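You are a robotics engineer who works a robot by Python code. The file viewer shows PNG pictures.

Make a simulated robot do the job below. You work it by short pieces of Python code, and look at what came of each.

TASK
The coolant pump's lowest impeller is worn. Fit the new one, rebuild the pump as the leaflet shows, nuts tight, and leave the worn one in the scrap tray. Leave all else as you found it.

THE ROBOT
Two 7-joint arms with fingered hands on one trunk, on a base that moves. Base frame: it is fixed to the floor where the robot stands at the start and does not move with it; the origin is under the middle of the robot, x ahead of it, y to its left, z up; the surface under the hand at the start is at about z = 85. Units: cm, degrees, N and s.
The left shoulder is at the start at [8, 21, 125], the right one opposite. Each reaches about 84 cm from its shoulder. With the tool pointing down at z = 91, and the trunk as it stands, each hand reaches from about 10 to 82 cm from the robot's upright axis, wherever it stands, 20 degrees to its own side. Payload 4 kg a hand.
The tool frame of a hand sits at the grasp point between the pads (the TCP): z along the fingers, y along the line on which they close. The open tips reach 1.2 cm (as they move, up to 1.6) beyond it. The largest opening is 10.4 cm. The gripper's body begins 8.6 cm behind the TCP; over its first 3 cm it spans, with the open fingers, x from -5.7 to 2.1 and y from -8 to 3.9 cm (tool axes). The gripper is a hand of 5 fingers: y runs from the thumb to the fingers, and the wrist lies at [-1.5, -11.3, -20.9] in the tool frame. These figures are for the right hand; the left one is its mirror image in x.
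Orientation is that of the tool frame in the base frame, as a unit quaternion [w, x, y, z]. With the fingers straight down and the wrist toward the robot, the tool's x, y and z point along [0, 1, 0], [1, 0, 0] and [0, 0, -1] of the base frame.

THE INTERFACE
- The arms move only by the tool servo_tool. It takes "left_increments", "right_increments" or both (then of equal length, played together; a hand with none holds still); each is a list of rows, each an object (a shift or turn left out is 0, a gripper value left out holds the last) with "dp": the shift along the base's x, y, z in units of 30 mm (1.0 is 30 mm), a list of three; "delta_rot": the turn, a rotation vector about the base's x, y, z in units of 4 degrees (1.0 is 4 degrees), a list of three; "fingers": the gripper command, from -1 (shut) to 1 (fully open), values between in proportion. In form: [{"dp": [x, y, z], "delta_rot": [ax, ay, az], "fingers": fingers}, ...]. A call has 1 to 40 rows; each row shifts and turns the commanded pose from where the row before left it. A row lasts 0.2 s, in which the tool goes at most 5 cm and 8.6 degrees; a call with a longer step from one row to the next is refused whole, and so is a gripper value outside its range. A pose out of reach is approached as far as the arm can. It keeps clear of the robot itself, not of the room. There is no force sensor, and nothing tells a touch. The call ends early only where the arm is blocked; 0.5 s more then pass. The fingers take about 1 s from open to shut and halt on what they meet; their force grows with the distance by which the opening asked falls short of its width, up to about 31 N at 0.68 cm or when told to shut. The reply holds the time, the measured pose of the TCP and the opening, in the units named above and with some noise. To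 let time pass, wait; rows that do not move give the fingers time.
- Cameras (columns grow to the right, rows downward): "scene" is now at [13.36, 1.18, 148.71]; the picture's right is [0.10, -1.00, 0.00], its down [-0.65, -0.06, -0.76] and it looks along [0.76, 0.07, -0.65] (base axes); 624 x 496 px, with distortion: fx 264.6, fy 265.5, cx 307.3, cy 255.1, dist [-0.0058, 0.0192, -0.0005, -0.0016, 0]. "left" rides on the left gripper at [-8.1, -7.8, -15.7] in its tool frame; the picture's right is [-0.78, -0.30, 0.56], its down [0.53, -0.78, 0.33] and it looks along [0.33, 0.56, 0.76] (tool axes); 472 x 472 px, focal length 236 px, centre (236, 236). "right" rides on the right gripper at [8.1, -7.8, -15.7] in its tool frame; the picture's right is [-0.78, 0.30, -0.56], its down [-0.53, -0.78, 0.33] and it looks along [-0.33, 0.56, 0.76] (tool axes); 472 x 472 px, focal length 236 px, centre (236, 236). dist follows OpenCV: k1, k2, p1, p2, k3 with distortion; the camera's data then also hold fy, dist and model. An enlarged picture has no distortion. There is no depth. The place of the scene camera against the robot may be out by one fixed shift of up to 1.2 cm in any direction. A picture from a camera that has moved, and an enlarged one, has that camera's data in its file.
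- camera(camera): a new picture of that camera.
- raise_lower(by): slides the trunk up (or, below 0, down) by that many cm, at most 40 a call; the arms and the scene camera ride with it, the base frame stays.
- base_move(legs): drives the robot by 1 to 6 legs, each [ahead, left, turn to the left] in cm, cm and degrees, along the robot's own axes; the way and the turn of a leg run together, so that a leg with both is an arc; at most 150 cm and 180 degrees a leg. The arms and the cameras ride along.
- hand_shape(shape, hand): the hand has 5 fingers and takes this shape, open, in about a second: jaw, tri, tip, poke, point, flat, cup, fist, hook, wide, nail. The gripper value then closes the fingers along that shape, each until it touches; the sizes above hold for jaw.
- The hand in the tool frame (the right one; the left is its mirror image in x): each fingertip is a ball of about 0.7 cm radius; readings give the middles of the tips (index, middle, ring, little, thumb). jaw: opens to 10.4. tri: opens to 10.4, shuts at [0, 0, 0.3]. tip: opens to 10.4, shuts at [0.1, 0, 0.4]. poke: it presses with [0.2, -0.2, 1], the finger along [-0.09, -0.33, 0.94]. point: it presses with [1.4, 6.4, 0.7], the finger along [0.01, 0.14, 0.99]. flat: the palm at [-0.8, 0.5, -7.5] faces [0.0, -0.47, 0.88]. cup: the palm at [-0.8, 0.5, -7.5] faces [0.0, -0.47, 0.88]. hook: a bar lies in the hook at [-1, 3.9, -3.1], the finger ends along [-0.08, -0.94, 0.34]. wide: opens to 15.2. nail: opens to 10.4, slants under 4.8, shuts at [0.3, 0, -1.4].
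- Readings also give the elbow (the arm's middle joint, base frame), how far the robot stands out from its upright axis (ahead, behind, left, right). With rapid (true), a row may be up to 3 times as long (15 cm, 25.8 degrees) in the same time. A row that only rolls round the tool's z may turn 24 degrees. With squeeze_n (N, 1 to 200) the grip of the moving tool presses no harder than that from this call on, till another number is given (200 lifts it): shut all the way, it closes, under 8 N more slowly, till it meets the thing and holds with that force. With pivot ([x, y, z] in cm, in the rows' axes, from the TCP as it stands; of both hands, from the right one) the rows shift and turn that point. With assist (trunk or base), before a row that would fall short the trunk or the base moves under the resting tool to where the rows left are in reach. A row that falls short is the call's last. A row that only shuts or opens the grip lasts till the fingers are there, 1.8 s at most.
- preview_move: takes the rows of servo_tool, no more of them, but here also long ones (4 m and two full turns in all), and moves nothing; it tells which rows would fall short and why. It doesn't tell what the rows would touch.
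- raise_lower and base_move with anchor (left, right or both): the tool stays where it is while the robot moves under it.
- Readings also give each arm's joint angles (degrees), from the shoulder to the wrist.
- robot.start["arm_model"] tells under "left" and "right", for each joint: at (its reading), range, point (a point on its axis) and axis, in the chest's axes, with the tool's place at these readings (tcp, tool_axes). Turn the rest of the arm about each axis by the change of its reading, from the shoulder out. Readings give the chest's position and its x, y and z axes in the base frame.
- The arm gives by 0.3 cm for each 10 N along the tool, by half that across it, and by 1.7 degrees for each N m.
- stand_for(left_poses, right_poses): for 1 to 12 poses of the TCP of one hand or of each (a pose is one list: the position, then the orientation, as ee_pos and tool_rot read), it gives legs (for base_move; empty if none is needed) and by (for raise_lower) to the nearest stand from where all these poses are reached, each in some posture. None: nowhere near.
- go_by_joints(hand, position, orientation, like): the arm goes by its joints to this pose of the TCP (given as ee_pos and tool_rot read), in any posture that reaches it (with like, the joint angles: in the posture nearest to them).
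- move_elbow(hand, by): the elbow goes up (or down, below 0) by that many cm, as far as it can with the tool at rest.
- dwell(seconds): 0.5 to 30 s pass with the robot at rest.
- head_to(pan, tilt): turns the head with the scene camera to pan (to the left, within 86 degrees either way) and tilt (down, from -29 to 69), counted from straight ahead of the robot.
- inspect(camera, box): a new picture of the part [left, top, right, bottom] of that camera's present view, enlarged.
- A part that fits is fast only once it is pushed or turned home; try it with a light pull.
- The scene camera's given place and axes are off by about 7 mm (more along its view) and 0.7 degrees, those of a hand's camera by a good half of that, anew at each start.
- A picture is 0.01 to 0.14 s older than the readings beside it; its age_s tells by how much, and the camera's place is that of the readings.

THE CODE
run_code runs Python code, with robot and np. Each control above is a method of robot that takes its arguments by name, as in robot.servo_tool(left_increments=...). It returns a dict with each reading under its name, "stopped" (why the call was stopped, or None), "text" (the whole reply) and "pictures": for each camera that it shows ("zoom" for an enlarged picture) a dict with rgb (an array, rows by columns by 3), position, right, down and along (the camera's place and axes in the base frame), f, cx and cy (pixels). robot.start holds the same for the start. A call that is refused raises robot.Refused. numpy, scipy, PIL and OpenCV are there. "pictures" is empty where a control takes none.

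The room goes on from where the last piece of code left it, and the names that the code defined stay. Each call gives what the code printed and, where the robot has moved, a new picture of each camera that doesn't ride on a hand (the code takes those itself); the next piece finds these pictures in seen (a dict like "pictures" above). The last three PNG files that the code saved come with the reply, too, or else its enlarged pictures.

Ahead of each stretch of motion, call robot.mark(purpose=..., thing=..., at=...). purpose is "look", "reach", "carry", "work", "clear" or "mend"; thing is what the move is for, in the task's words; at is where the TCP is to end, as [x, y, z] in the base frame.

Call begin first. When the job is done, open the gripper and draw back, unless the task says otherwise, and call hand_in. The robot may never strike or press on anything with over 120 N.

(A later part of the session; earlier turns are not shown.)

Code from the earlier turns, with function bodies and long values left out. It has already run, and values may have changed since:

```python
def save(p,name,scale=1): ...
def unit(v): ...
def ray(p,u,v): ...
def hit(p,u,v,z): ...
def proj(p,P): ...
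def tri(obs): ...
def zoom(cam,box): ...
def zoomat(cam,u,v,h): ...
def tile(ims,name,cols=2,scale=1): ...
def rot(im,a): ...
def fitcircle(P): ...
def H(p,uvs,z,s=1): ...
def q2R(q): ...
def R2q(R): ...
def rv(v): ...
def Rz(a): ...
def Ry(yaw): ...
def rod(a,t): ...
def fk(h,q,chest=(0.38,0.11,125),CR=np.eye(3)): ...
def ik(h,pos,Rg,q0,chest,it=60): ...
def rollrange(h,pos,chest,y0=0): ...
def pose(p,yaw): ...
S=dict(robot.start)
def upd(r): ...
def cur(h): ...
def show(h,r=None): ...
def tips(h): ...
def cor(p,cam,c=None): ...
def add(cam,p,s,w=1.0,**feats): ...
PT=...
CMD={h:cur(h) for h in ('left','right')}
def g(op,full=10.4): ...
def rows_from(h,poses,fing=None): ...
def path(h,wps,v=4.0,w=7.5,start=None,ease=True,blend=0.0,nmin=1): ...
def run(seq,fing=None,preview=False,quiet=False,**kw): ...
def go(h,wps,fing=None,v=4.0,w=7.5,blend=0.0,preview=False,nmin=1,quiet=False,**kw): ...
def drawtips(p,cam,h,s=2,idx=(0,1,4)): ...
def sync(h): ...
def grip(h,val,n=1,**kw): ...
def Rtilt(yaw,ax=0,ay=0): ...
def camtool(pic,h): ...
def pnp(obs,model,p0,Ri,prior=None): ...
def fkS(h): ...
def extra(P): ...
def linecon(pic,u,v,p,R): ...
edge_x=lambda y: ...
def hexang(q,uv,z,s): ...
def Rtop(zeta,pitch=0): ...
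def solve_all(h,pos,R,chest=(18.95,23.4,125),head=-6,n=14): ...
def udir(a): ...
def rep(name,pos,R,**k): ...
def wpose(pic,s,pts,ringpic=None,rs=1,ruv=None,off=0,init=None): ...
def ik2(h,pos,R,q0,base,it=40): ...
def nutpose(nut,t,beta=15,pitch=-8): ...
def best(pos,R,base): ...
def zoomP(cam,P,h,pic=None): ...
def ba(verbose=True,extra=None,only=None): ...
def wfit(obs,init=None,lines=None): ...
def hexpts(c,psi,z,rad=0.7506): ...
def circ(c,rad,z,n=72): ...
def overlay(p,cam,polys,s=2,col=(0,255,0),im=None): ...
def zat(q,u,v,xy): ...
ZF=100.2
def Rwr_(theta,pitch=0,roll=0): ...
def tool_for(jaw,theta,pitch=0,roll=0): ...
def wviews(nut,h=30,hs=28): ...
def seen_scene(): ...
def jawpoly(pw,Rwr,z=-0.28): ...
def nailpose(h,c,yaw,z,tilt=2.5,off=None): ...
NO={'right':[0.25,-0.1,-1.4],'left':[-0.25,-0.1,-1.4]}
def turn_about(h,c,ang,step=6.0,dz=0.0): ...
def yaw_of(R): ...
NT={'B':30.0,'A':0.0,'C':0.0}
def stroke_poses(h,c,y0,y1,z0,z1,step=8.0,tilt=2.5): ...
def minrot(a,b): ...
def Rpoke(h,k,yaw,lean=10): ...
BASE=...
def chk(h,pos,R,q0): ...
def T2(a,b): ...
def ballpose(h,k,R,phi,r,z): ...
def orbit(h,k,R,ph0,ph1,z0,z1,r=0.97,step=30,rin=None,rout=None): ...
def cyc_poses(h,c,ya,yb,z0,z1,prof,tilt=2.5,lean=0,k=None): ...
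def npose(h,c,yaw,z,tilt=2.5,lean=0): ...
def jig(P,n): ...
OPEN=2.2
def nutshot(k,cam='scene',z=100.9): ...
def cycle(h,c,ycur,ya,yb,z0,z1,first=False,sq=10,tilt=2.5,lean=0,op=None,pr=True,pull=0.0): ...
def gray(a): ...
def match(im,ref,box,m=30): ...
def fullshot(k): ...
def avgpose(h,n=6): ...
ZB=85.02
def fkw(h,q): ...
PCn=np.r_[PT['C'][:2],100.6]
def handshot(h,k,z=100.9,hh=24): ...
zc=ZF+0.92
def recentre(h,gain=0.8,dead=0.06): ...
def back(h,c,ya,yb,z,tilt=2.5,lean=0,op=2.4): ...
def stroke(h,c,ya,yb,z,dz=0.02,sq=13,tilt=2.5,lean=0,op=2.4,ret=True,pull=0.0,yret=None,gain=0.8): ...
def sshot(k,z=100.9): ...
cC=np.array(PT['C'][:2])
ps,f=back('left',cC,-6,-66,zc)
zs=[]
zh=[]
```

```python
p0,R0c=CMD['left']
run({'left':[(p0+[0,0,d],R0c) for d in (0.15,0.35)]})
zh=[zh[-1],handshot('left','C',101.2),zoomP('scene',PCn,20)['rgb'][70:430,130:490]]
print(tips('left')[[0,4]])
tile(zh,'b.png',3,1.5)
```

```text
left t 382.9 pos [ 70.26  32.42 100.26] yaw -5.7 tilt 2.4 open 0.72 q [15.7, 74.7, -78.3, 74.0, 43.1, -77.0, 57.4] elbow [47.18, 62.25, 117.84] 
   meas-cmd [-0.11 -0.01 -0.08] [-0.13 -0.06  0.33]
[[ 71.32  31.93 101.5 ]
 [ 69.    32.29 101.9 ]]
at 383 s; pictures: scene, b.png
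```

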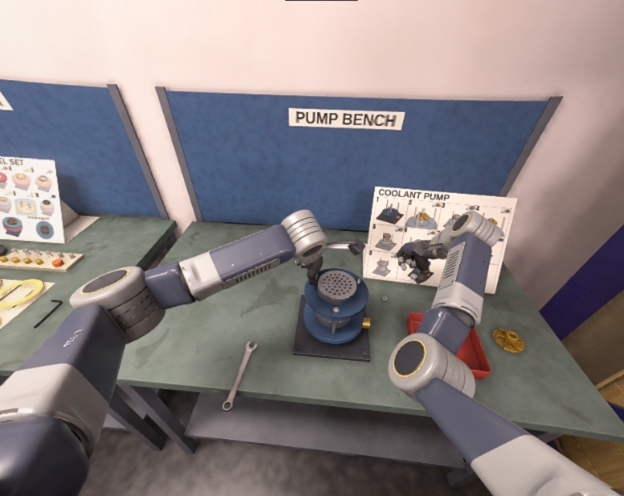

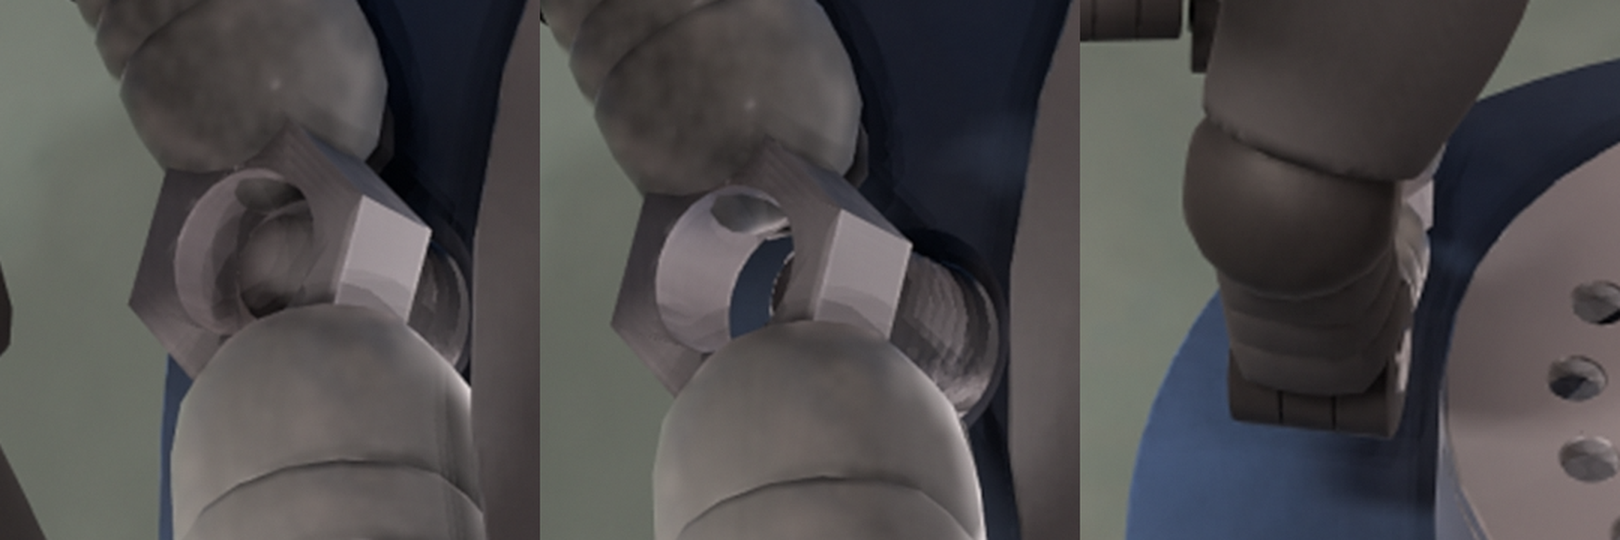

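```python
NC_=np.array([76,45.])
Pd=npose('left',NC_,-30,ZB+0.93)
robot.mark(purpose='carry',thing='nut',at=Pd[0].round(1).tolist())
p0,R0c=CMD['left']
ps=[(p0+[0,0,0.6],R0c)]+path('left',[(p0+[0.3,0.6,2.5],R0c),(np.array([74.5,41,101]),npose('left',NC_,-20,0)[1]),(Pd[0]+[0,0,6],Pd[1]),(Pd[0]+[0,0,1.0],Pd[1])],v=3.0,blend=1.0,start=(p0+[0,0,0.6],R0c))+[(Pd[0]+[0,0,0.3],Pd[1]),Pd]
run({'left':ps})
print(tips('left')[[0,4]])
zr=zoomP('left',tips('left')[[0,4]].mean(0),40); save(zr,'a.png',1.3)
```

```text
left t 386.1 pos [76.15 45.19 84.46] yaw -30.0 tilt 2.5 open 0.72 q [28.9, 59.6, -78.1, 51.0, 61.2, -45.0, -3.4] elbow [41.88, 67.14, 110.57] 
   meas-cmd [-0.01 -0.01 -0.09] [-0.21  0.16  0.01]
[[76.92 44.3  85.69]
 [74.95 45.59 86.11]]
at 386 s; pictures: scene, a.png
```

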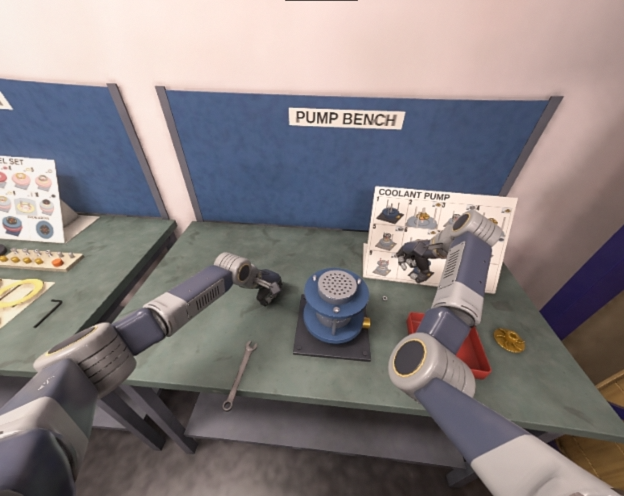

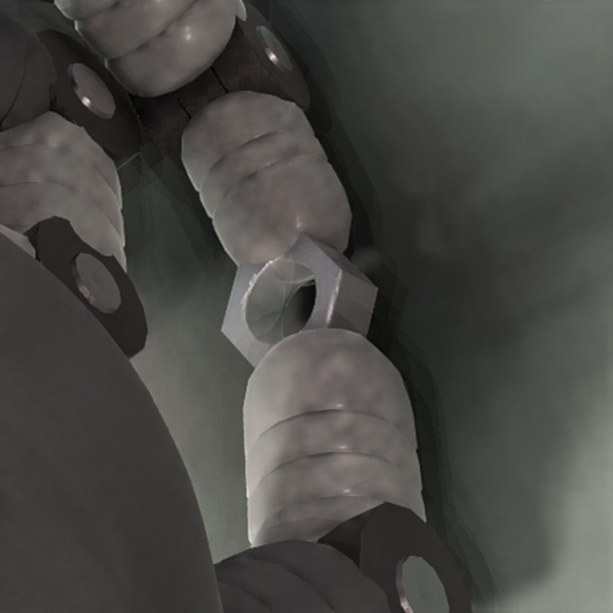

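```python
qR=S['right_joint angles']
def sweep(h,k,yaws,lean,base,q0):
    q=np.array(q0,float); out=[]
    for y in yaws:
        q,e,m,el=ik2(h,*npose(h,PT[k],y,101.1,2.5,lean),q,base); out.append((y,round(e,1),round(m),q.round(0).tolist(),el.round(0).tolist()))
    return out
for dz in (0,8,14):
    for lean in (0,8):
        b=(BASE[0],BASE[1],BASE[2],BASE[3]+dz)
        Rr=npose('right',PT['A'],-96,101,2.5,lean)[1]
        o=sweep('right','A',(-30,-50,-66,-80,-96,-110,-126),lean,b,[-50,55,40,70,-50,-85,30])
        print('dz',dz,'lean',lean,'toolz',Rr[:,2].round(2))
        for x in (o[2],o[4],o[6]): print('    ',x)
print(S['trunk travel left (down, up)'])
```

```text
dz 0 lean 0 toolz [ 0.    0.04 -1.  ]
     (-66, np.float64(0.0), 28, [-70.0, 67.0, 67.0, 73.0, -91.0, -87.0, 62.0], [25.0, 39.0, 113.0])
     (-96, np.float64(0.0), 20, [-63.0, 80.0, 82.0, 56.0, -112.0, -95.0, 96.0], [29.0, 39.0, 120.0])
     (-126, np.float64(0.0), 8, [-50.0, 86.0, 95.0, 39.0, -118.0, -107.0, 129.0], [35.0, 36.0, 124.0])
dz 0 lean 8 toolz [ 0.14  0.03 -0.99]
     (-66, np.float64(0.0), 29, [-72.0, 60.0, 64.0, 81.0, -83.0, -86.0, 64.0], [23.0, 38.0, 110.0])
     (-96, np.float64(0.0), 24, [-68.0, 75.0, 78.0, 64.0, -106.0, -91.0, 98.0], [27.0, 40.0, 118.0])
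     (-126, np.float64(0.0), 12, [-56.0, 84.0, 90.0, 44.0, -117.0, -103.0, 132.0], [32.0, 38.0, 123.0])
dz 8 lean 0 toolz [ 0.    0.04 -1.  ]
     (-66, np.float64(0.0), 28, [-67.0, 54.0, 62.0, 69.0, -78.0, -87.0, 70.0], [25.0, 35.0, 115.0])
     (-96, np.float64(0.0), 23, [-61.0, 69.0, 79.0, 51.0, -101.0, -92.0, 102.0], [29.0, 37.0, 123.0])
     (-126, np.float64(0.0), 12, [-48.0, 77.0, 92.0, 32.0, -109.0, -103.0, 135.0], [35.0, 34.0, 127.0])
dz 8 lean 8 toolz [ 0.14  0.03 -0.99]
     (-66, np.float64(0.0), 30, [-69.0, 47.0, 58.0, 76.0, -70.0, -85.0, 73.0], [23.0, 33.0, 113.0])
     (-96, np.float64(0.0), 26, [-66.0, 64.0, 74.0, 59.0, -95.0, -89.0, 104.0], [26.0, 37.0, 120.0])
     (-126, np.float64(0.0), 15, [-53.0, 74.0, 87.0, 38.0, -107.0, -100.0, 138.0], [33.0, 36.0, 126.0])
dz 14 lean 0 toolz [ 0.    0.04 -1.  ]
     (-66, np.float64(0.0), 30, [-64.0, 46.0, 56.0, 63.0, -70.0, -85.0, 78.0], [24.0, 32.0, 118.0])
     (-96, np.float64(0.0), 24, [-57.0, 61.0, 72.0, 44.0, -91.0, -91.0, 108.0], [30.0, 35.0, 125.0])
     (-126, np.float64(0.0), 15, [-43.0, 70.0, 85.0, 22.0, -99.0, -100.0, 141.0], [36.0, 32.0, 129.0])
dz 14 lean 8 toolz [ 0.14  0.03 -0.99]
     (-66, np.float64(0.0), 33, [-66.0, 39.0, 53.0, 70.0, -63.0, -82.0, 82.0], [22.0, 30.0, 116.0])
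     (-96, np.float64(0.0), 27, [-62.0, 56.0, 67.0, 52.0, -85.0, -88.0, 111.0], [27.0, 35.0, 122.0])
     (-126, np.float64(0.0), 18, [-49.0, 67.0, 81.0, 29.0, -98.0, -97.0, 144.0], [34.0, 34.0, 128.0])
[-63.5, 20.5]
at 386 s; pictures: none, as the robot has not moved
```

```python
robot.mark(purpose='clear',thing='nut',at=[73,53,101])
p0,R0c=CMD['left']
ps=[(p0+[0,0,0.02],R0c)]*3+[(p0+[0,0,d],R0c) for d in (0.6,2,4.5)]+[(p0+[-0.6,1.5,8],R0c),(p0+[-1.5,4,11.5],R0c),(p0+[-2.5,6.5,14.5],R0c),(p0+[-3,8,16],R0c)]
run({'left':ps},{'left':[g(2.4)]})
zr=zoomP('left',np.r_[NC_,85.4],30); zt=zoomP('scene',np.r_[NC_,85.4],20)
tile([zt,zr],'a.png',2,1.0)
for lean in (0,6):
    wp=[(np.array([66,10,106.]),Rtilt(-20,2.5))]+[npose('right',PT['A'],y,z,2.5,lean) for y,z in ((-70,108),(-96,104),(-96,101.1),(-81,101.1),(-66,101.1),(-96,101.1),(-111,101.1),(-126,101.1),(-96,101.1),(-66,101.1))]
    r=run({'right':wp},preview=True)
```

```text
left t 389.6 pos [ 73.17  53.1  100.52] yaw -30.0 tilt 2.4 open 2.44 q [46.3, 71.8, -72.9, 73.0, 68.8, -65.4, -2.3] elbow [39.45, 75.32, 116.29] 
   meas-cmd [ 0.01 -0.1  -0.03] [-0.41  0.04  0.01]
11 rows: every row is in reach
right fingertips at the last pose, as now bent (base frame): [[60.7, 25.7, 100.9], [58.8, 27.2, 104.3], [57.2, 26.8, 105.2], [56.2, 26.4, 105.8], [59.1, 29.2, 101.2]]
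11 rows: every row is in reach
right fingertips at the last pose, as now bent (base frame): [[60.7, 25.7, 100.9], [58.5, 27.1, 104.1], [56.8, 26.6, 104.9], [55.8, 26.2, 105.4], [59.1, 29.2, 101.2]]
at 390 s; pictures: scene, a.png
```

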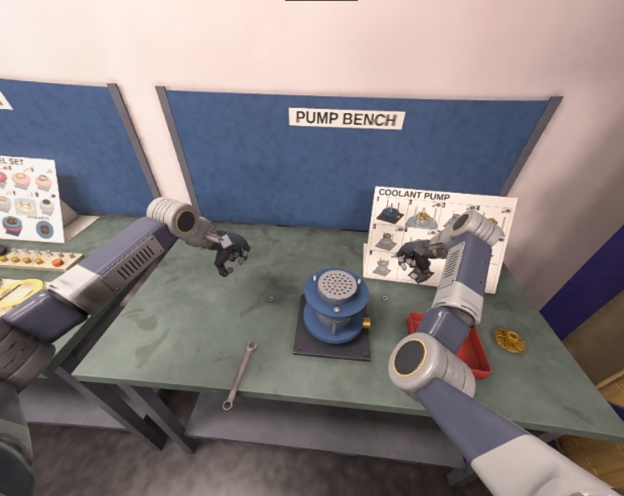

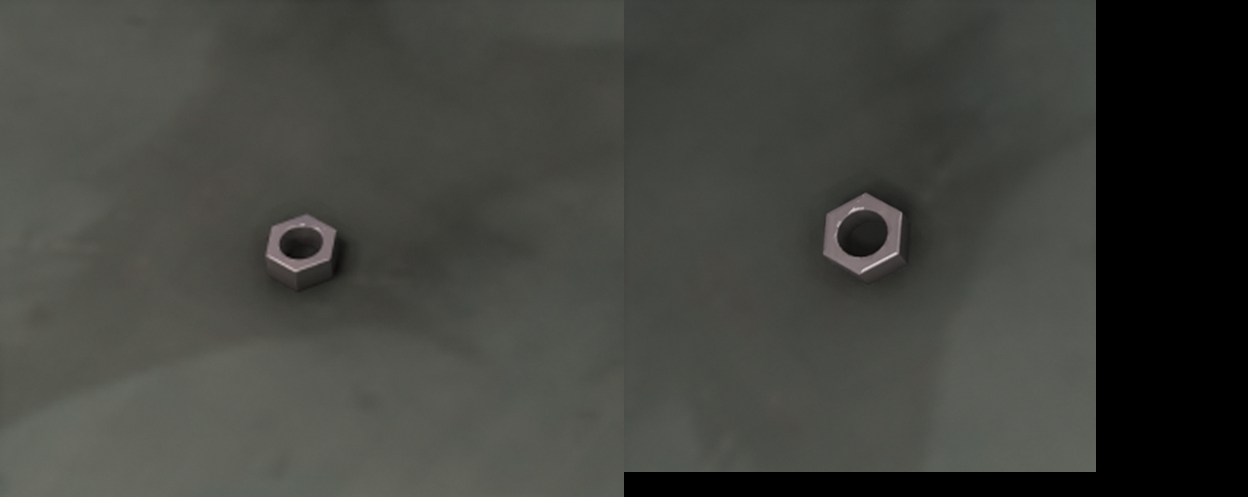

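```python
cA=np.array(PT['A'][:2]); LA=4
zc=ZF+0.88
P1=npose('right',cA,-95.5,zc,2.5,LA)
robot.mark(purpose='reach',thing='nut',at=P1[0].round(1).tolist())
ps=path('right',[(np.array([68,11,105.5]),Rtilt(-20,2.5)),npose('right',cA+[-0.5,-2],-80,107.5,2.5,LA),(P1[0]+[0,0,3.0],P1[1])],v=3.5,w=8,blend=1.5)
run({'right':ps})
PA=np.r_[cA,100.6]
zr=zoomP('right',PA,45); im=overlay(zr,'right',[hexpts(cA,54.5,100.85),hexpts(cA,54.5,100.2)]); save({'rgb':im},'a.png')
print(tips('right')[[0,4]])
```

```text
right t 393.2 pos [ 59.64  27.6  102.66] yaw -95.5 tilt 4.7 open 2.4 q [-60.1, 67.3, 52.4, 62.4, -87.1, -108.7, 91.5] elbow [29.62, 36.49, 112.92] 
   meas-cmd [-0.09  0.12 -0.  ] [-0.01 -0.01 -0.04]
[[ 59.52  25.62 103.9 ]
 [ 59.97  29.57 104.19]]
at 393 s; pictures: scene, a.png
```

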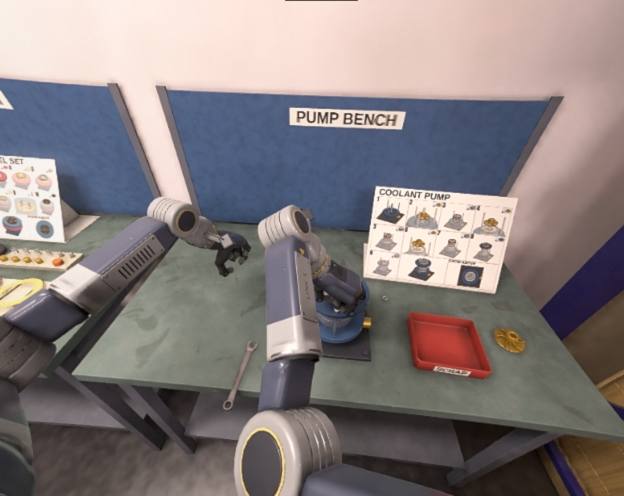

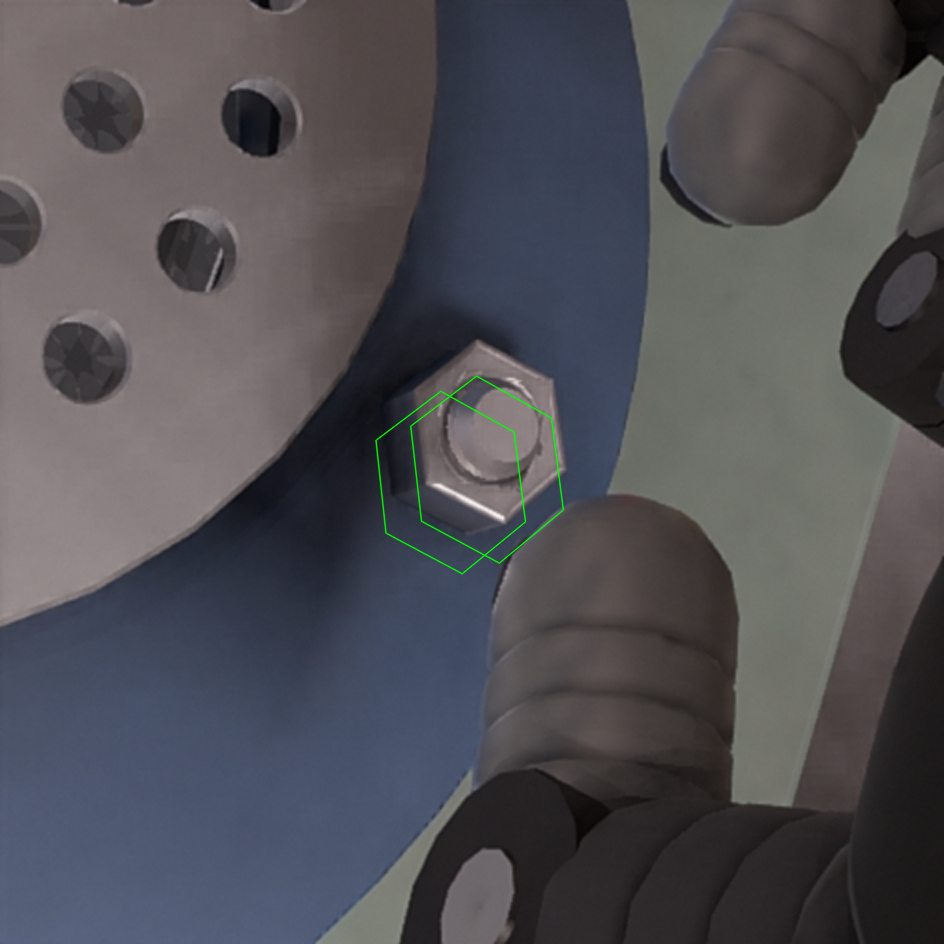

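```python
def eff(h,pic,u,v,z,s=1.0):
    X=hit(cor(pic,h),u/s,v/s,z); p,R=cur(h); Xt=R.T@(X-p); return CMD[h][0]+CMD[h][1]@Xt, X
ce,X=eff('right',zr,491,431,100.85,2); print(ce,X,cA)
cAe=ce[:2]*0.8+cA*0.2
P1=npose('right',cAe,-95.5,zc,2.5,LA)
run({'right':[(P1[0]+[0,0,d],P1[1]) for d in (2.2,1.1,0.35,0)]})
zr=zoomP('right',PA,35); zl=zoomP('left',PA,30)
print(tips('right')[[0,4]])
tile([zr,zl],'a.png',2,1.6)
```

```text
[ 60.04  27.09 100.85] [ 59.95  27.2  100.85] [59.89 27.51]
right t 394.3 pos [59.9  27.13 99.54] yaw -95.5 tilt 4.6 open 2.4 q [-61.1, 65.9, 57.7, 61.7, -88.2, -104.1, 93.6] elbow [28.88, 36.72, 112.61] 
   meas-cmd [ 0.05 -0.02 -0.12] [-0.01  0.1  -0.03]
[[ 59.78  25.15 100.78]
 [ 60.23  29.1  101.07]]
at 394 s; pictures: scene, a.png
```

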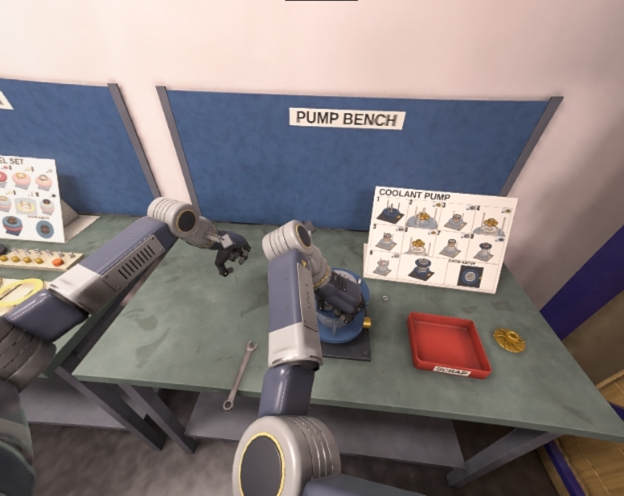

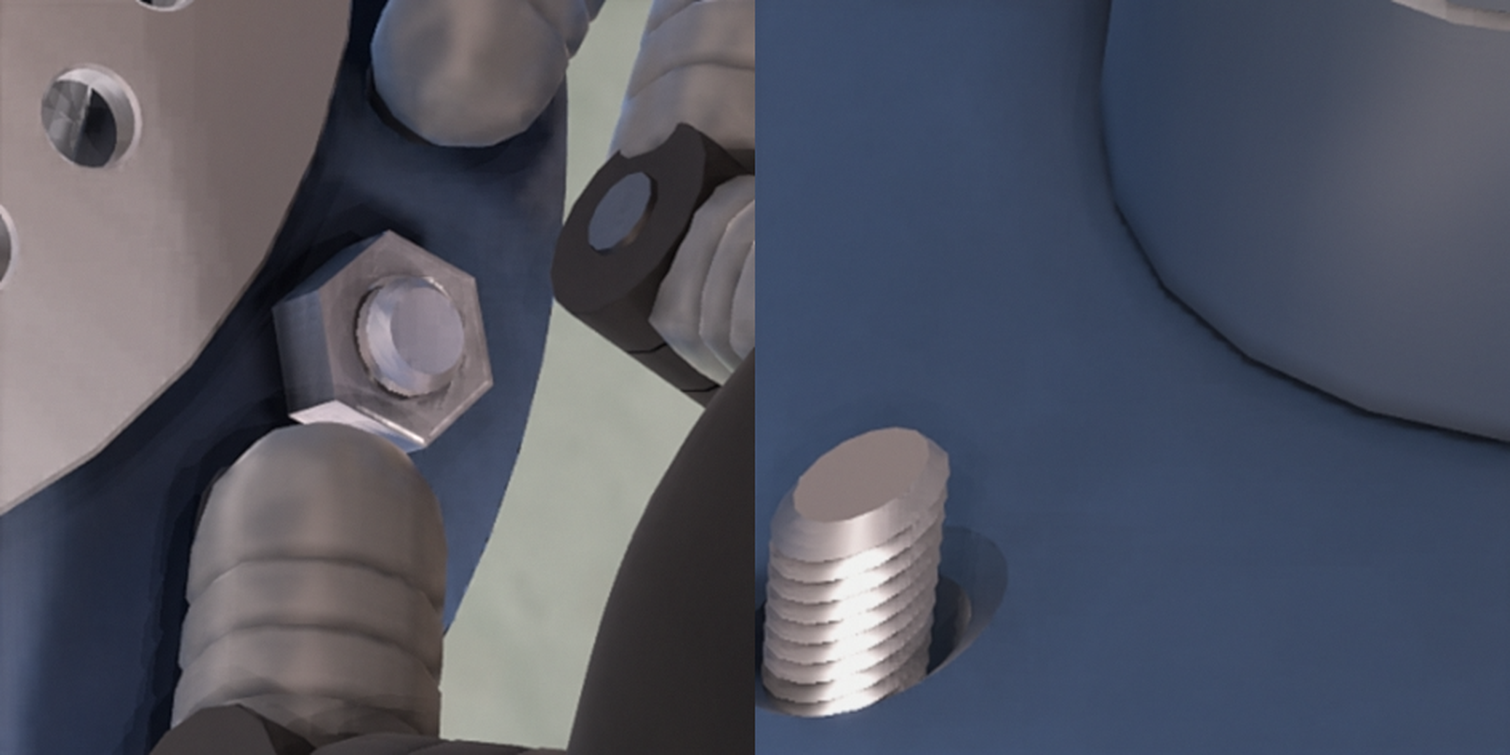

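```python
ce,X=eff('right',zr,425,325,101.07,1.6); print(ce,X,cAe)
cAe=np.array([59.9,27.25]); 
robot.mark(purpose='work',thing='nut',at=P1[0].round(1).tolist())
zh=[]
stroke('right',cAe,-95.5,-65.5,zc,sq=15,lean=LA,yret=-125.5,gain=0.5,op=2.3); NT['A']=30; zh.append(zoomP('right',PA,30)['rgb'])
for k in range(2):
    r=stroke('right',cAe,-125.5,-65.5,zc,sq=13,lean=LA,gain=0.5,op=2.3); NT['A']+=60; zh.append(zoomP('right',PA,30)['rgb'])
    if r['stopped']: break
print(S['right_joint angles'],S['right_elbow'])
tile(zh,'a.png',3,1.2)
```

```text
[ 59.79  27.17 101.19] [ 59.84  27.15 101.07] [60.01 27.17]
t 398.5 corr [ 0.05 -0.02 -0.12] now [ 0.09  0.19 -0.05] open 2.32 stop None
t 402.3 corr [ 0.09  0.19 -0.05] now [0.02 0.03 0.02] open 2.33 stop None
t 406.2 corr [0.02 0.03 0.02] now [-0.02  0.06 -0.  ] open 2.35 stop None
[-53.2, 76.9, 70.9, 44.3, -97.2, -112.4, 126.1] [33.05, 36.36, 118.72]
at 406 s; pictures: scene, a.png
```

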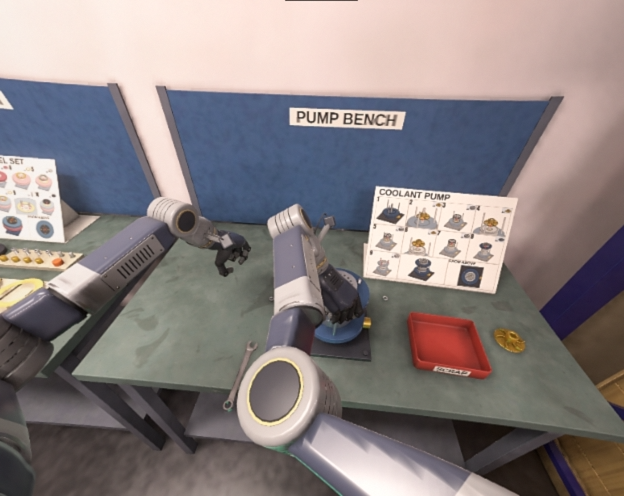

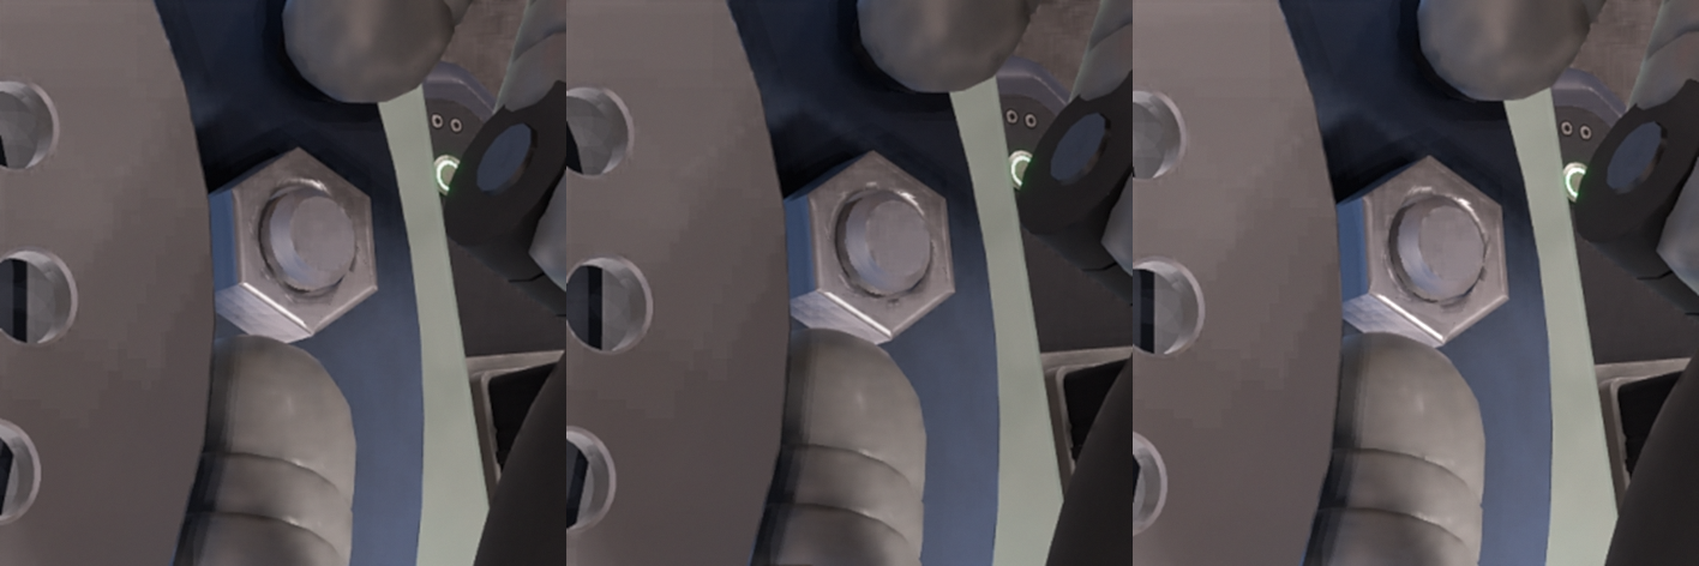

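```python
zh=[]
for k in range(19):
    zc=ZF+0.88+min(0.06,max(0,(NT['A']-400)/360*0.04))
    r=stroke('right',cAe,-125.5,-65.5,zc,sq=12 if k<6 else 10,lean=LA,gain=0.5,op=2.3); NT['A']+=60
    if k%3==0: zh.append(zoomP('right',PA+[0,0,0.4],24)['rgb'][40:432,40:432])
    if r['stopped'] or np.linalg.norm(cur('right')[0]-CMD['right'][0])>0.5: print('odd'); break
print(NT,S['right_joint angles'],S['right_elbow'])
tile(zh,'a.png',4,1.1)
```

```text
t 410.0 corr [-0.02  0.06 -0.  ] now [-0.13  0.07 -0.04] open 2.35 stop None
t 413.7 corr [-0.13  0.07 -0.04] now [-0.09  0.11  0.01] open 2.41 stop None
t 418.1 corr [-0.09  0.11  0.01] now [ 0.17 -0.08 -0.08] open 2.28 stop None
t 421.8 corr [ 0.17 -0.08 -0.08] now [ 0.09 -0.02 -0.14] open 2.32 stop None
t 425.4 corr [ 0.09 -0.02 -0.14] now [ 0.06 -0.03 -0.05] open 2.29 stop None
t 429.3 corr [ 0.06 -0.03 -0.05] now [ 0.03 -0.12 -0.12] open 2.4 stop None
t 433.2 corr [ 0.03 -0.12 -0.12] now [-0.09  0.01 -0.13] open 2.34 stop None
t 437.0 corr [-0.09  0.01 -0.13] now [-0.06  0.16 -0.06] open 2.49 stop None
t 440.7 corr [-0.06  0.16 -0.06] now [0.04 0.01 0.01] open 2.31 stop None
t 444.5 corr [0.04 0.01 0.01] now [ 0.13 -0.07 -0.01] open 2.38 stop None
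t 448.3 corr [ 0.13 -0.07 -0.01] now [ 0.05 -0.07  0.09] open 2.38 stop None
t 451.9 corr [ 0.05 -0.07  0.09] now [ 0.05 -0.09  0.1 ] open 2.34 stop None
t 455.5 corr [ 0.05 -0.09  0.1 ] now [ 0.05  0.14 -0.07] open 2.35 stop None
t 459.3 corr [ 0.05  0.14 -0.07] now [-0.06  0.02 -0.07] open 2.29 stop None
t 463.0 corr [-0.06  0.02 -0.07] now [-0.   -0.05 -0.15] open 2.36 stop None
t 467.5 corr [-0.   -0.05 -0.15] now [0.1  0.02 0.03] open 2.28 stop None
t 471.3 corr [0.1  0.02 0.03] now [-0.08  0.17  0.12] open 2.25 stop None
t 475.1 corr [-0.08  0.17  0.12] now [ 0.01 -0.06 -0.13] open 2.26 stop None
t 478.8 corr [ 0.01 -0.06 -0.13] now [ 0.04  0.07 -0.13] open 2.38 stop None
{'B': 1651, 'A': 1290, 'C': 1769.5} [-53.7, 78.7, 75.9, 44.0, -101.8, -110.5, 126.8] [32.93, 36.77, 119.45]
at 479 s; pictures: scene, a.png
```

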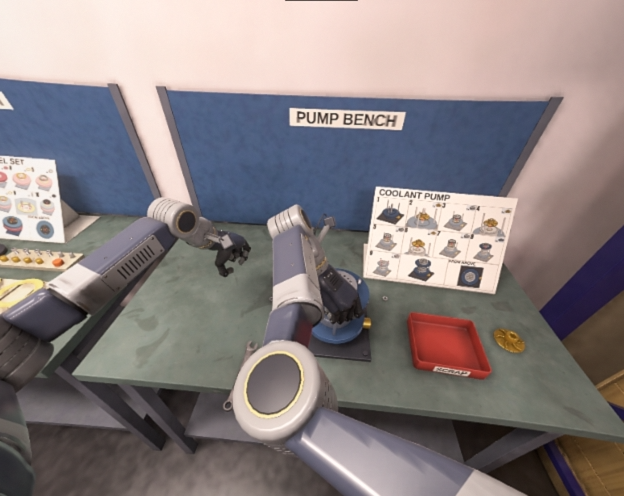

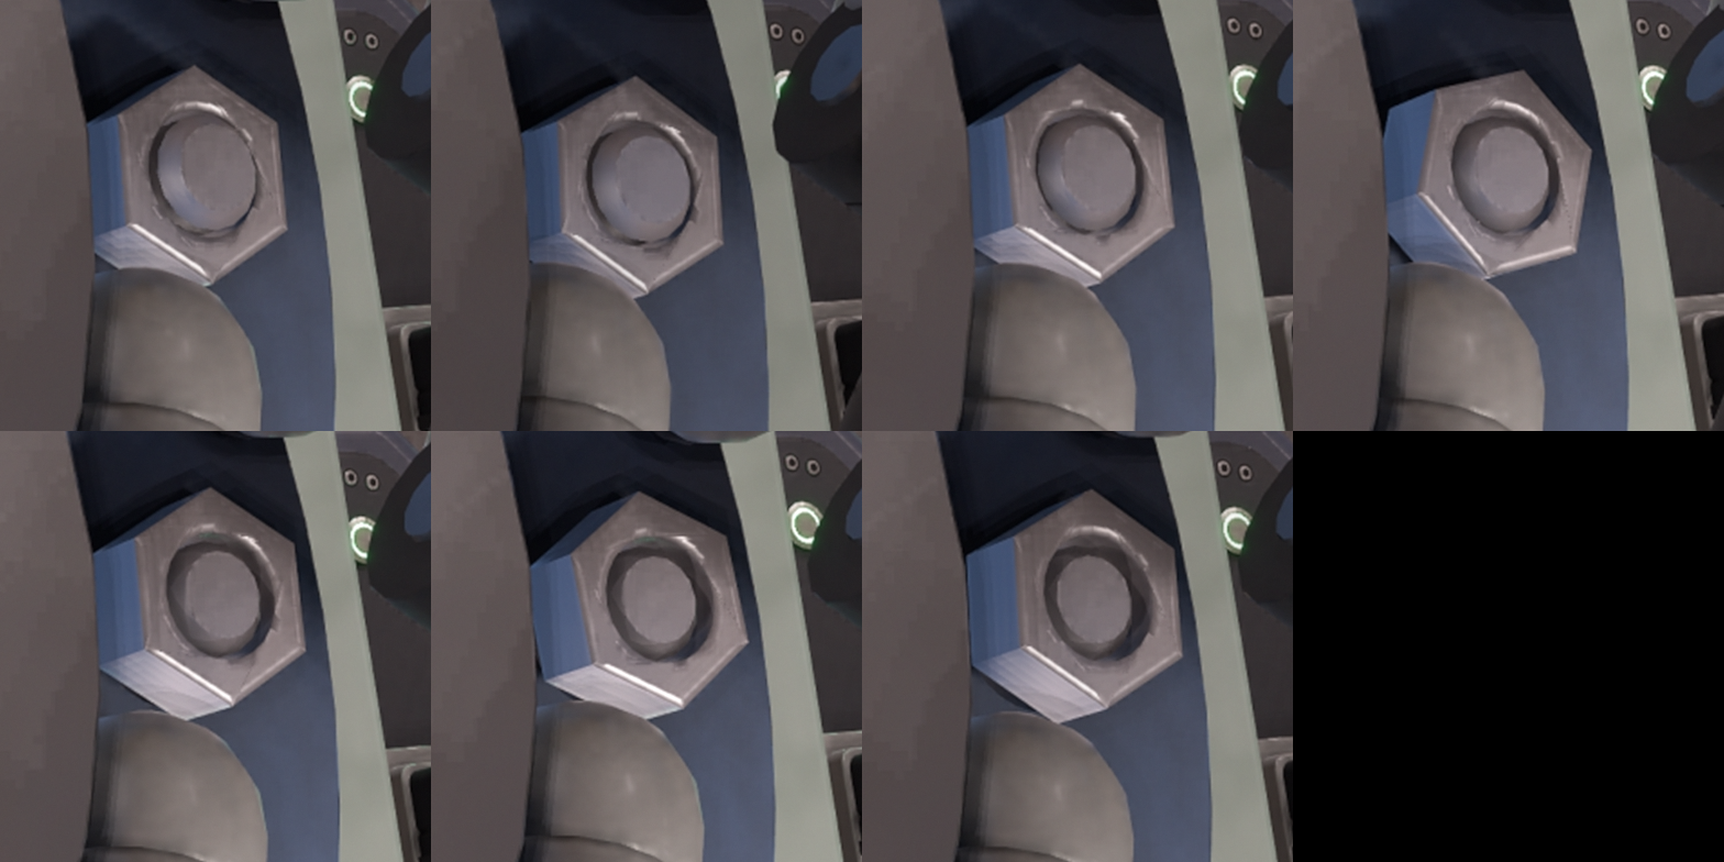

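```python
def hs(): return zoomP('right',PA+[0,0,0.4],28)['rgb']
recentre('right',0.5); zh=[hs()]
run({'right':[npose('right',cAe,-125.5,zc,2.5,LA)]+[npose('right',cAe,-124.8,zc,2.5,LA)]*2},{'right':[None,-1,None]},squeeze_n=12,quiet=True); zh.append(hs()); print(S['right_opening'],tips('right')[[0,4]])
run({'right':cyc_poses('right',cAe,-125.5,-95.5,zc,zc,[4,9,10,7],2.5,LA)},rapid=True); zh.append(hs())
run({'right':cyc_poses('right',cAe,-95.5,-65.5,zc,zc+0.02,[7,10,9,4],2.5,LA)},rapid=True); zh.append(hs())
b,fb=back('right',cAe,-65.5,-125.5,zc,2.5,LA,2.3)
run({'right':b[:3]},{'right':fb[:3]},rapid=True); zh.append(hs())
run({'right':b[3:]},rapid=True); zh.append(hs())
tile(zh,'a.png',3,1.15)
```

```text
1.04 [[ 59.24  26.27 101.05]
 [ 60.67  28.55 101.23]]
right t 481.3 pos [59.83 27.28 99.67] yaw -95.5 tilt 4.7 open 0.49 q [-65.2, 73.5, 73.1, 62.3, -102.2, -95.8, 94.1] elbow [27.62, 38.84, 116.65] 
   meas-cmd [ 0.08  0.05 -0.05] [ 0.11  0.1  -0.03]
right t 482.5 pos [60.02 27.34 99.68] yaw -65.5 tilt 4.8 open 0.49 q [-74.1, 70.2, 75.1, 78.8, -95.2, -79.1, 61.3] elbow [23.5, 40.4, 115.35] 
   meas-cmd [ 0.24  0.19 -0.06] [ 0.13  0.09 -0.03]
right t 483.5 pos [59.58 27.04 99.71] yaw -82.2 tilt 4.6 open 2.46 q [-70.0, 71.3, 73.2, 70.6, -100.0, -88.4, 79.8] elbow [25.54, 39.96, 115.53] 
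   meas-cmd [-0.17 -0.15 -0.01] [-0.24 -0.09 -0.03]
right t 484.9 pos [59.85 27.46 99.87] yaw -125.7 tilt 4.5 open 2.29 q [-53.8, 78.9, 75.9, 44.4, -101.9, -110.6, 126.2] elbow [33.2, 36.65, 119.7] 
   meas-cmd [0.1  0.15 0.15] [ 0.17  0.17 -0.19]
at 485 s; pictures: scene, a.png
```

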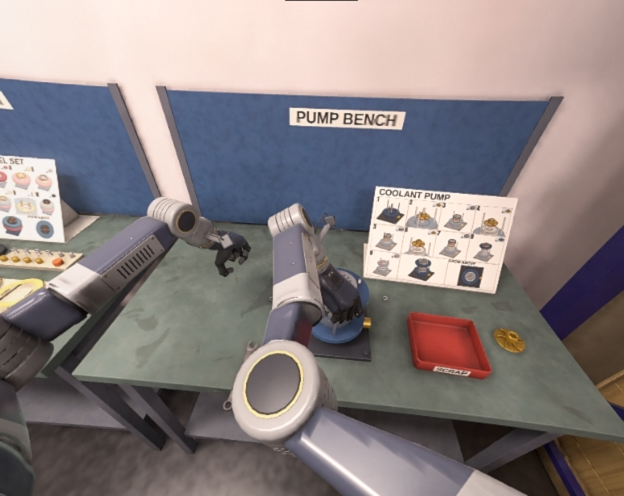

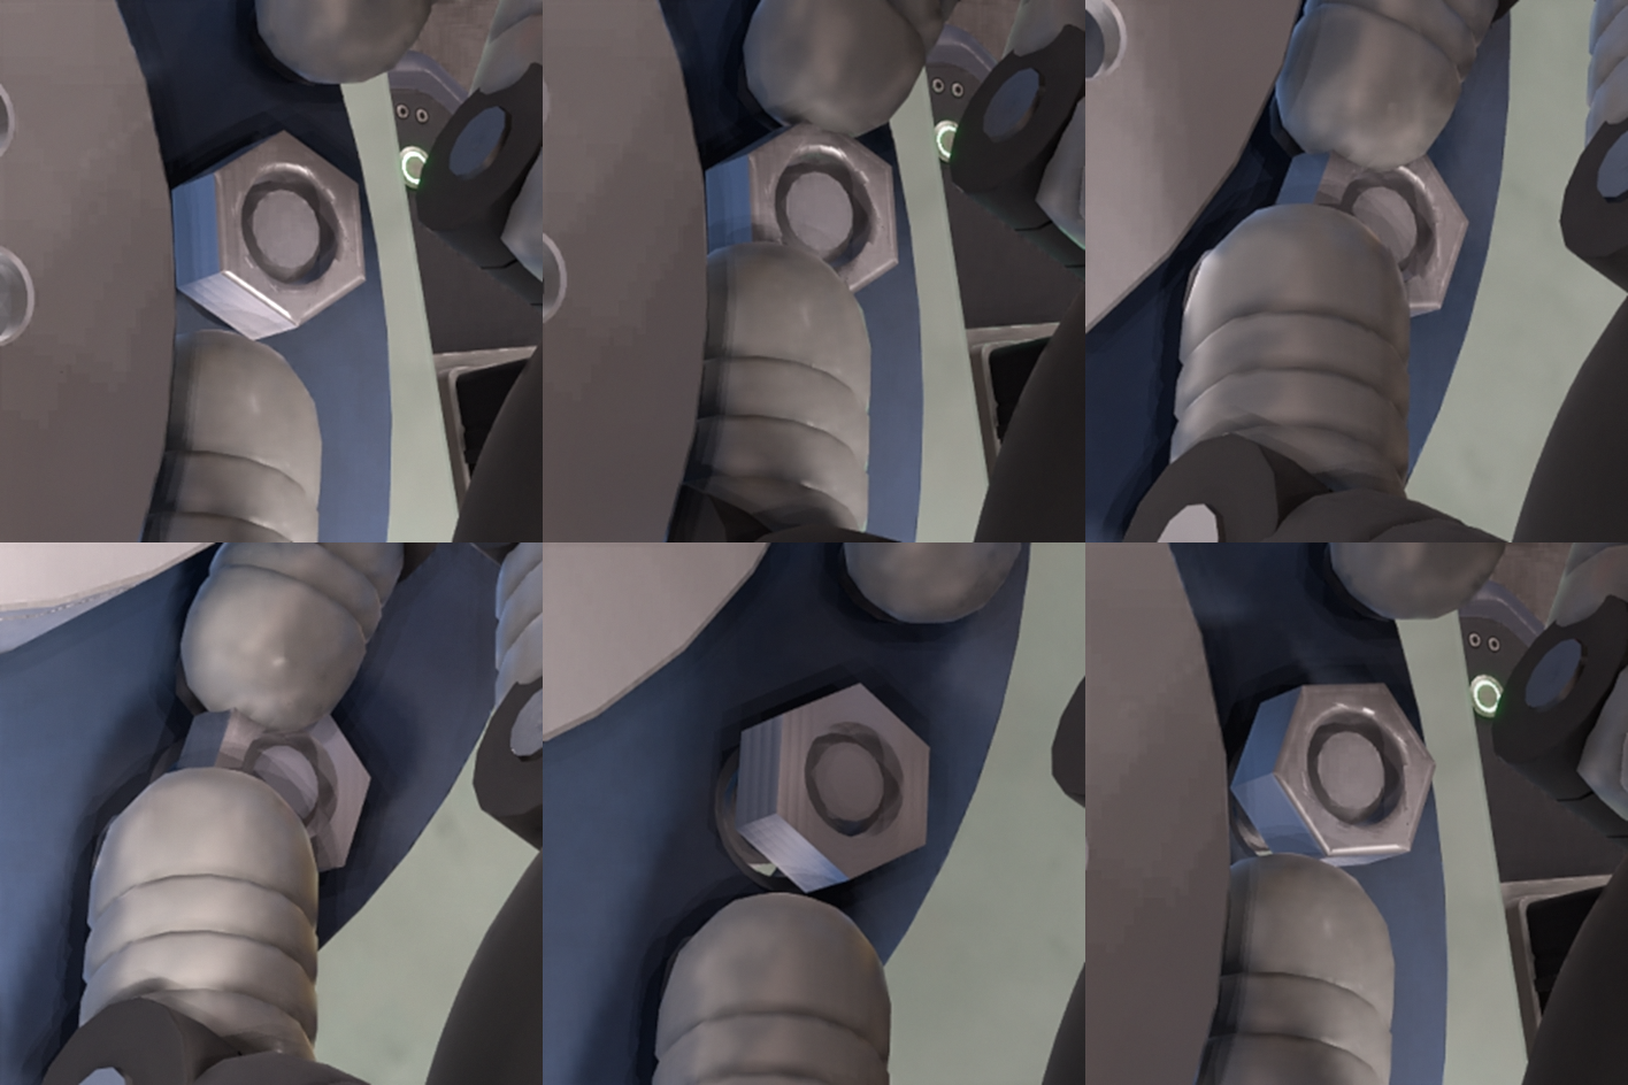

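```python
NO['right']=[0.37,-0.1,-1.4]
def stroke(h,c,ya,yb,z,dz=0.02,sq=12,tilt=2.5,lean=0,op=2.2,ret=True,pull=0.0,yret=None,gain=0.5,shot=None):
    """from open at ya: close, turn to yb, (open, swing back)"""
    e=recentre(h,gain)
    P0=npose(h,c,ya,z,tilt,lean)
    ps=[P0,P0]; f=[None,-1]
    b=cyc_poses(h,c,ya,yb,z,z+dz,[4,9,11,11,11,9,5],tilt,lean); ps+=b; f+=[None]*len(b)
    if pull: ps+=[(ps[-1][0]+[0,0,pull/2],ps[-1][1]),(ps[-1][0]+[0,0,pull],ps[-1][1])]; f+=[None]*2
    if ret:
        b,fb=back(h,c,yb,ya if yret is None else yret,z+dz,tilt,lean,op); ps+=b; f+=fb
    r=run({h:ps},{h:f},quiet=True,rapid=True,squeeze_n=sq)
    print(f"t {S['time_s']} corr {e.round(2)} now {(cur(h)[0]-CMD[h][0]).round(2)} open {S[h+'_opening']} stop {r['stopped']}")
    return r
def hs2(): return zoomP('right',PA+[0,0,0.4],24)['rgb'][40:432,40:432]
zh=[]
for k in range(4):
    stroke('right',cAe,-125.5,-65.5,zc,lean=LA); zh.append(hs2())
tile(zh,'a.png',4,1.1)
```

```text
t 489.3 corr [0.1  0.15 0.15] now [-0.22 -0.13 -0.05] open 2.14 stop None
t 493.7 corr [-0.22 -0.13 -0.05] now [-0.07 -0.13 -0.07] open 2.12 stop None
t 498.2 corr [-0.07 -0.13 -0.07] now [0.1  0.01 0.11] open 2.24 stop None
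t 503.0 corr [0.1  0.01 0.11] now [-0.15  0.08 -0.1 ] open 2.27 stop None
at 503 s; pictures: scene, a.png
```

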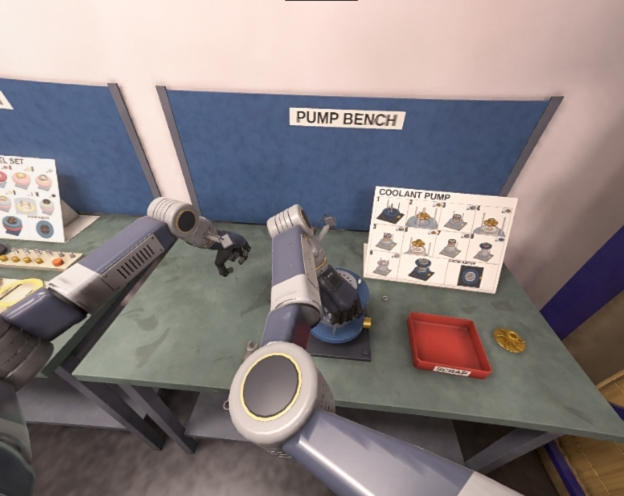

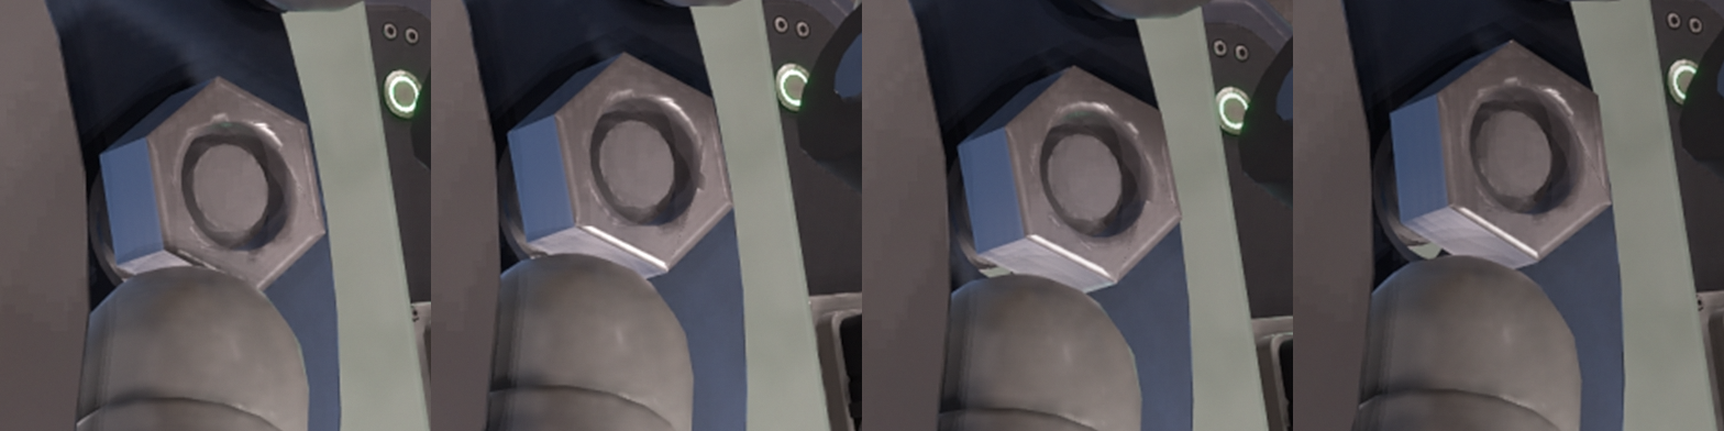

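```python
zh=[]
for k in range(5):
    stroke('right',cAe,-125.5,-65.5,zc,lean=LA,sq=11); zh.append(hs2())
stroke('right',cAe,-125.5,-65.5,zc,lean=LA,sq=10,ret=False,pull=0.6); zh.append(hs2())
tile(zh,'a.png',3,1.3)
```

```text
t 507.6 corr [-0.15  0.08 -0.1 ] now [-0.01 -0.01 -0.08] open 2.17 stop None
t 511.9 corr [-0.01 -0.01 -0.08] now [-0.04 -0.01 -0.06] open 2.24 stop None
t 516.4 corr [-0.04 -0.01 -0.06] now [ 0.01 -0.02 -0.05] open 2.24 stop None
t 520.7 corr [ 0.01 -0.02 -0.05] now [-0.04  0.02 -0.04] open 2.19 stop None
t 525.1 corr [-0.04  0.02 -0.04] now [-0.1   0.07 -0.13] open 2.2 stop None
t 528.7 corr [-0.1   0.07 -0.13] now [0.01 0.07 0.04] open 0.76 stop None
at 529 s; pictures: scene, a.png
```

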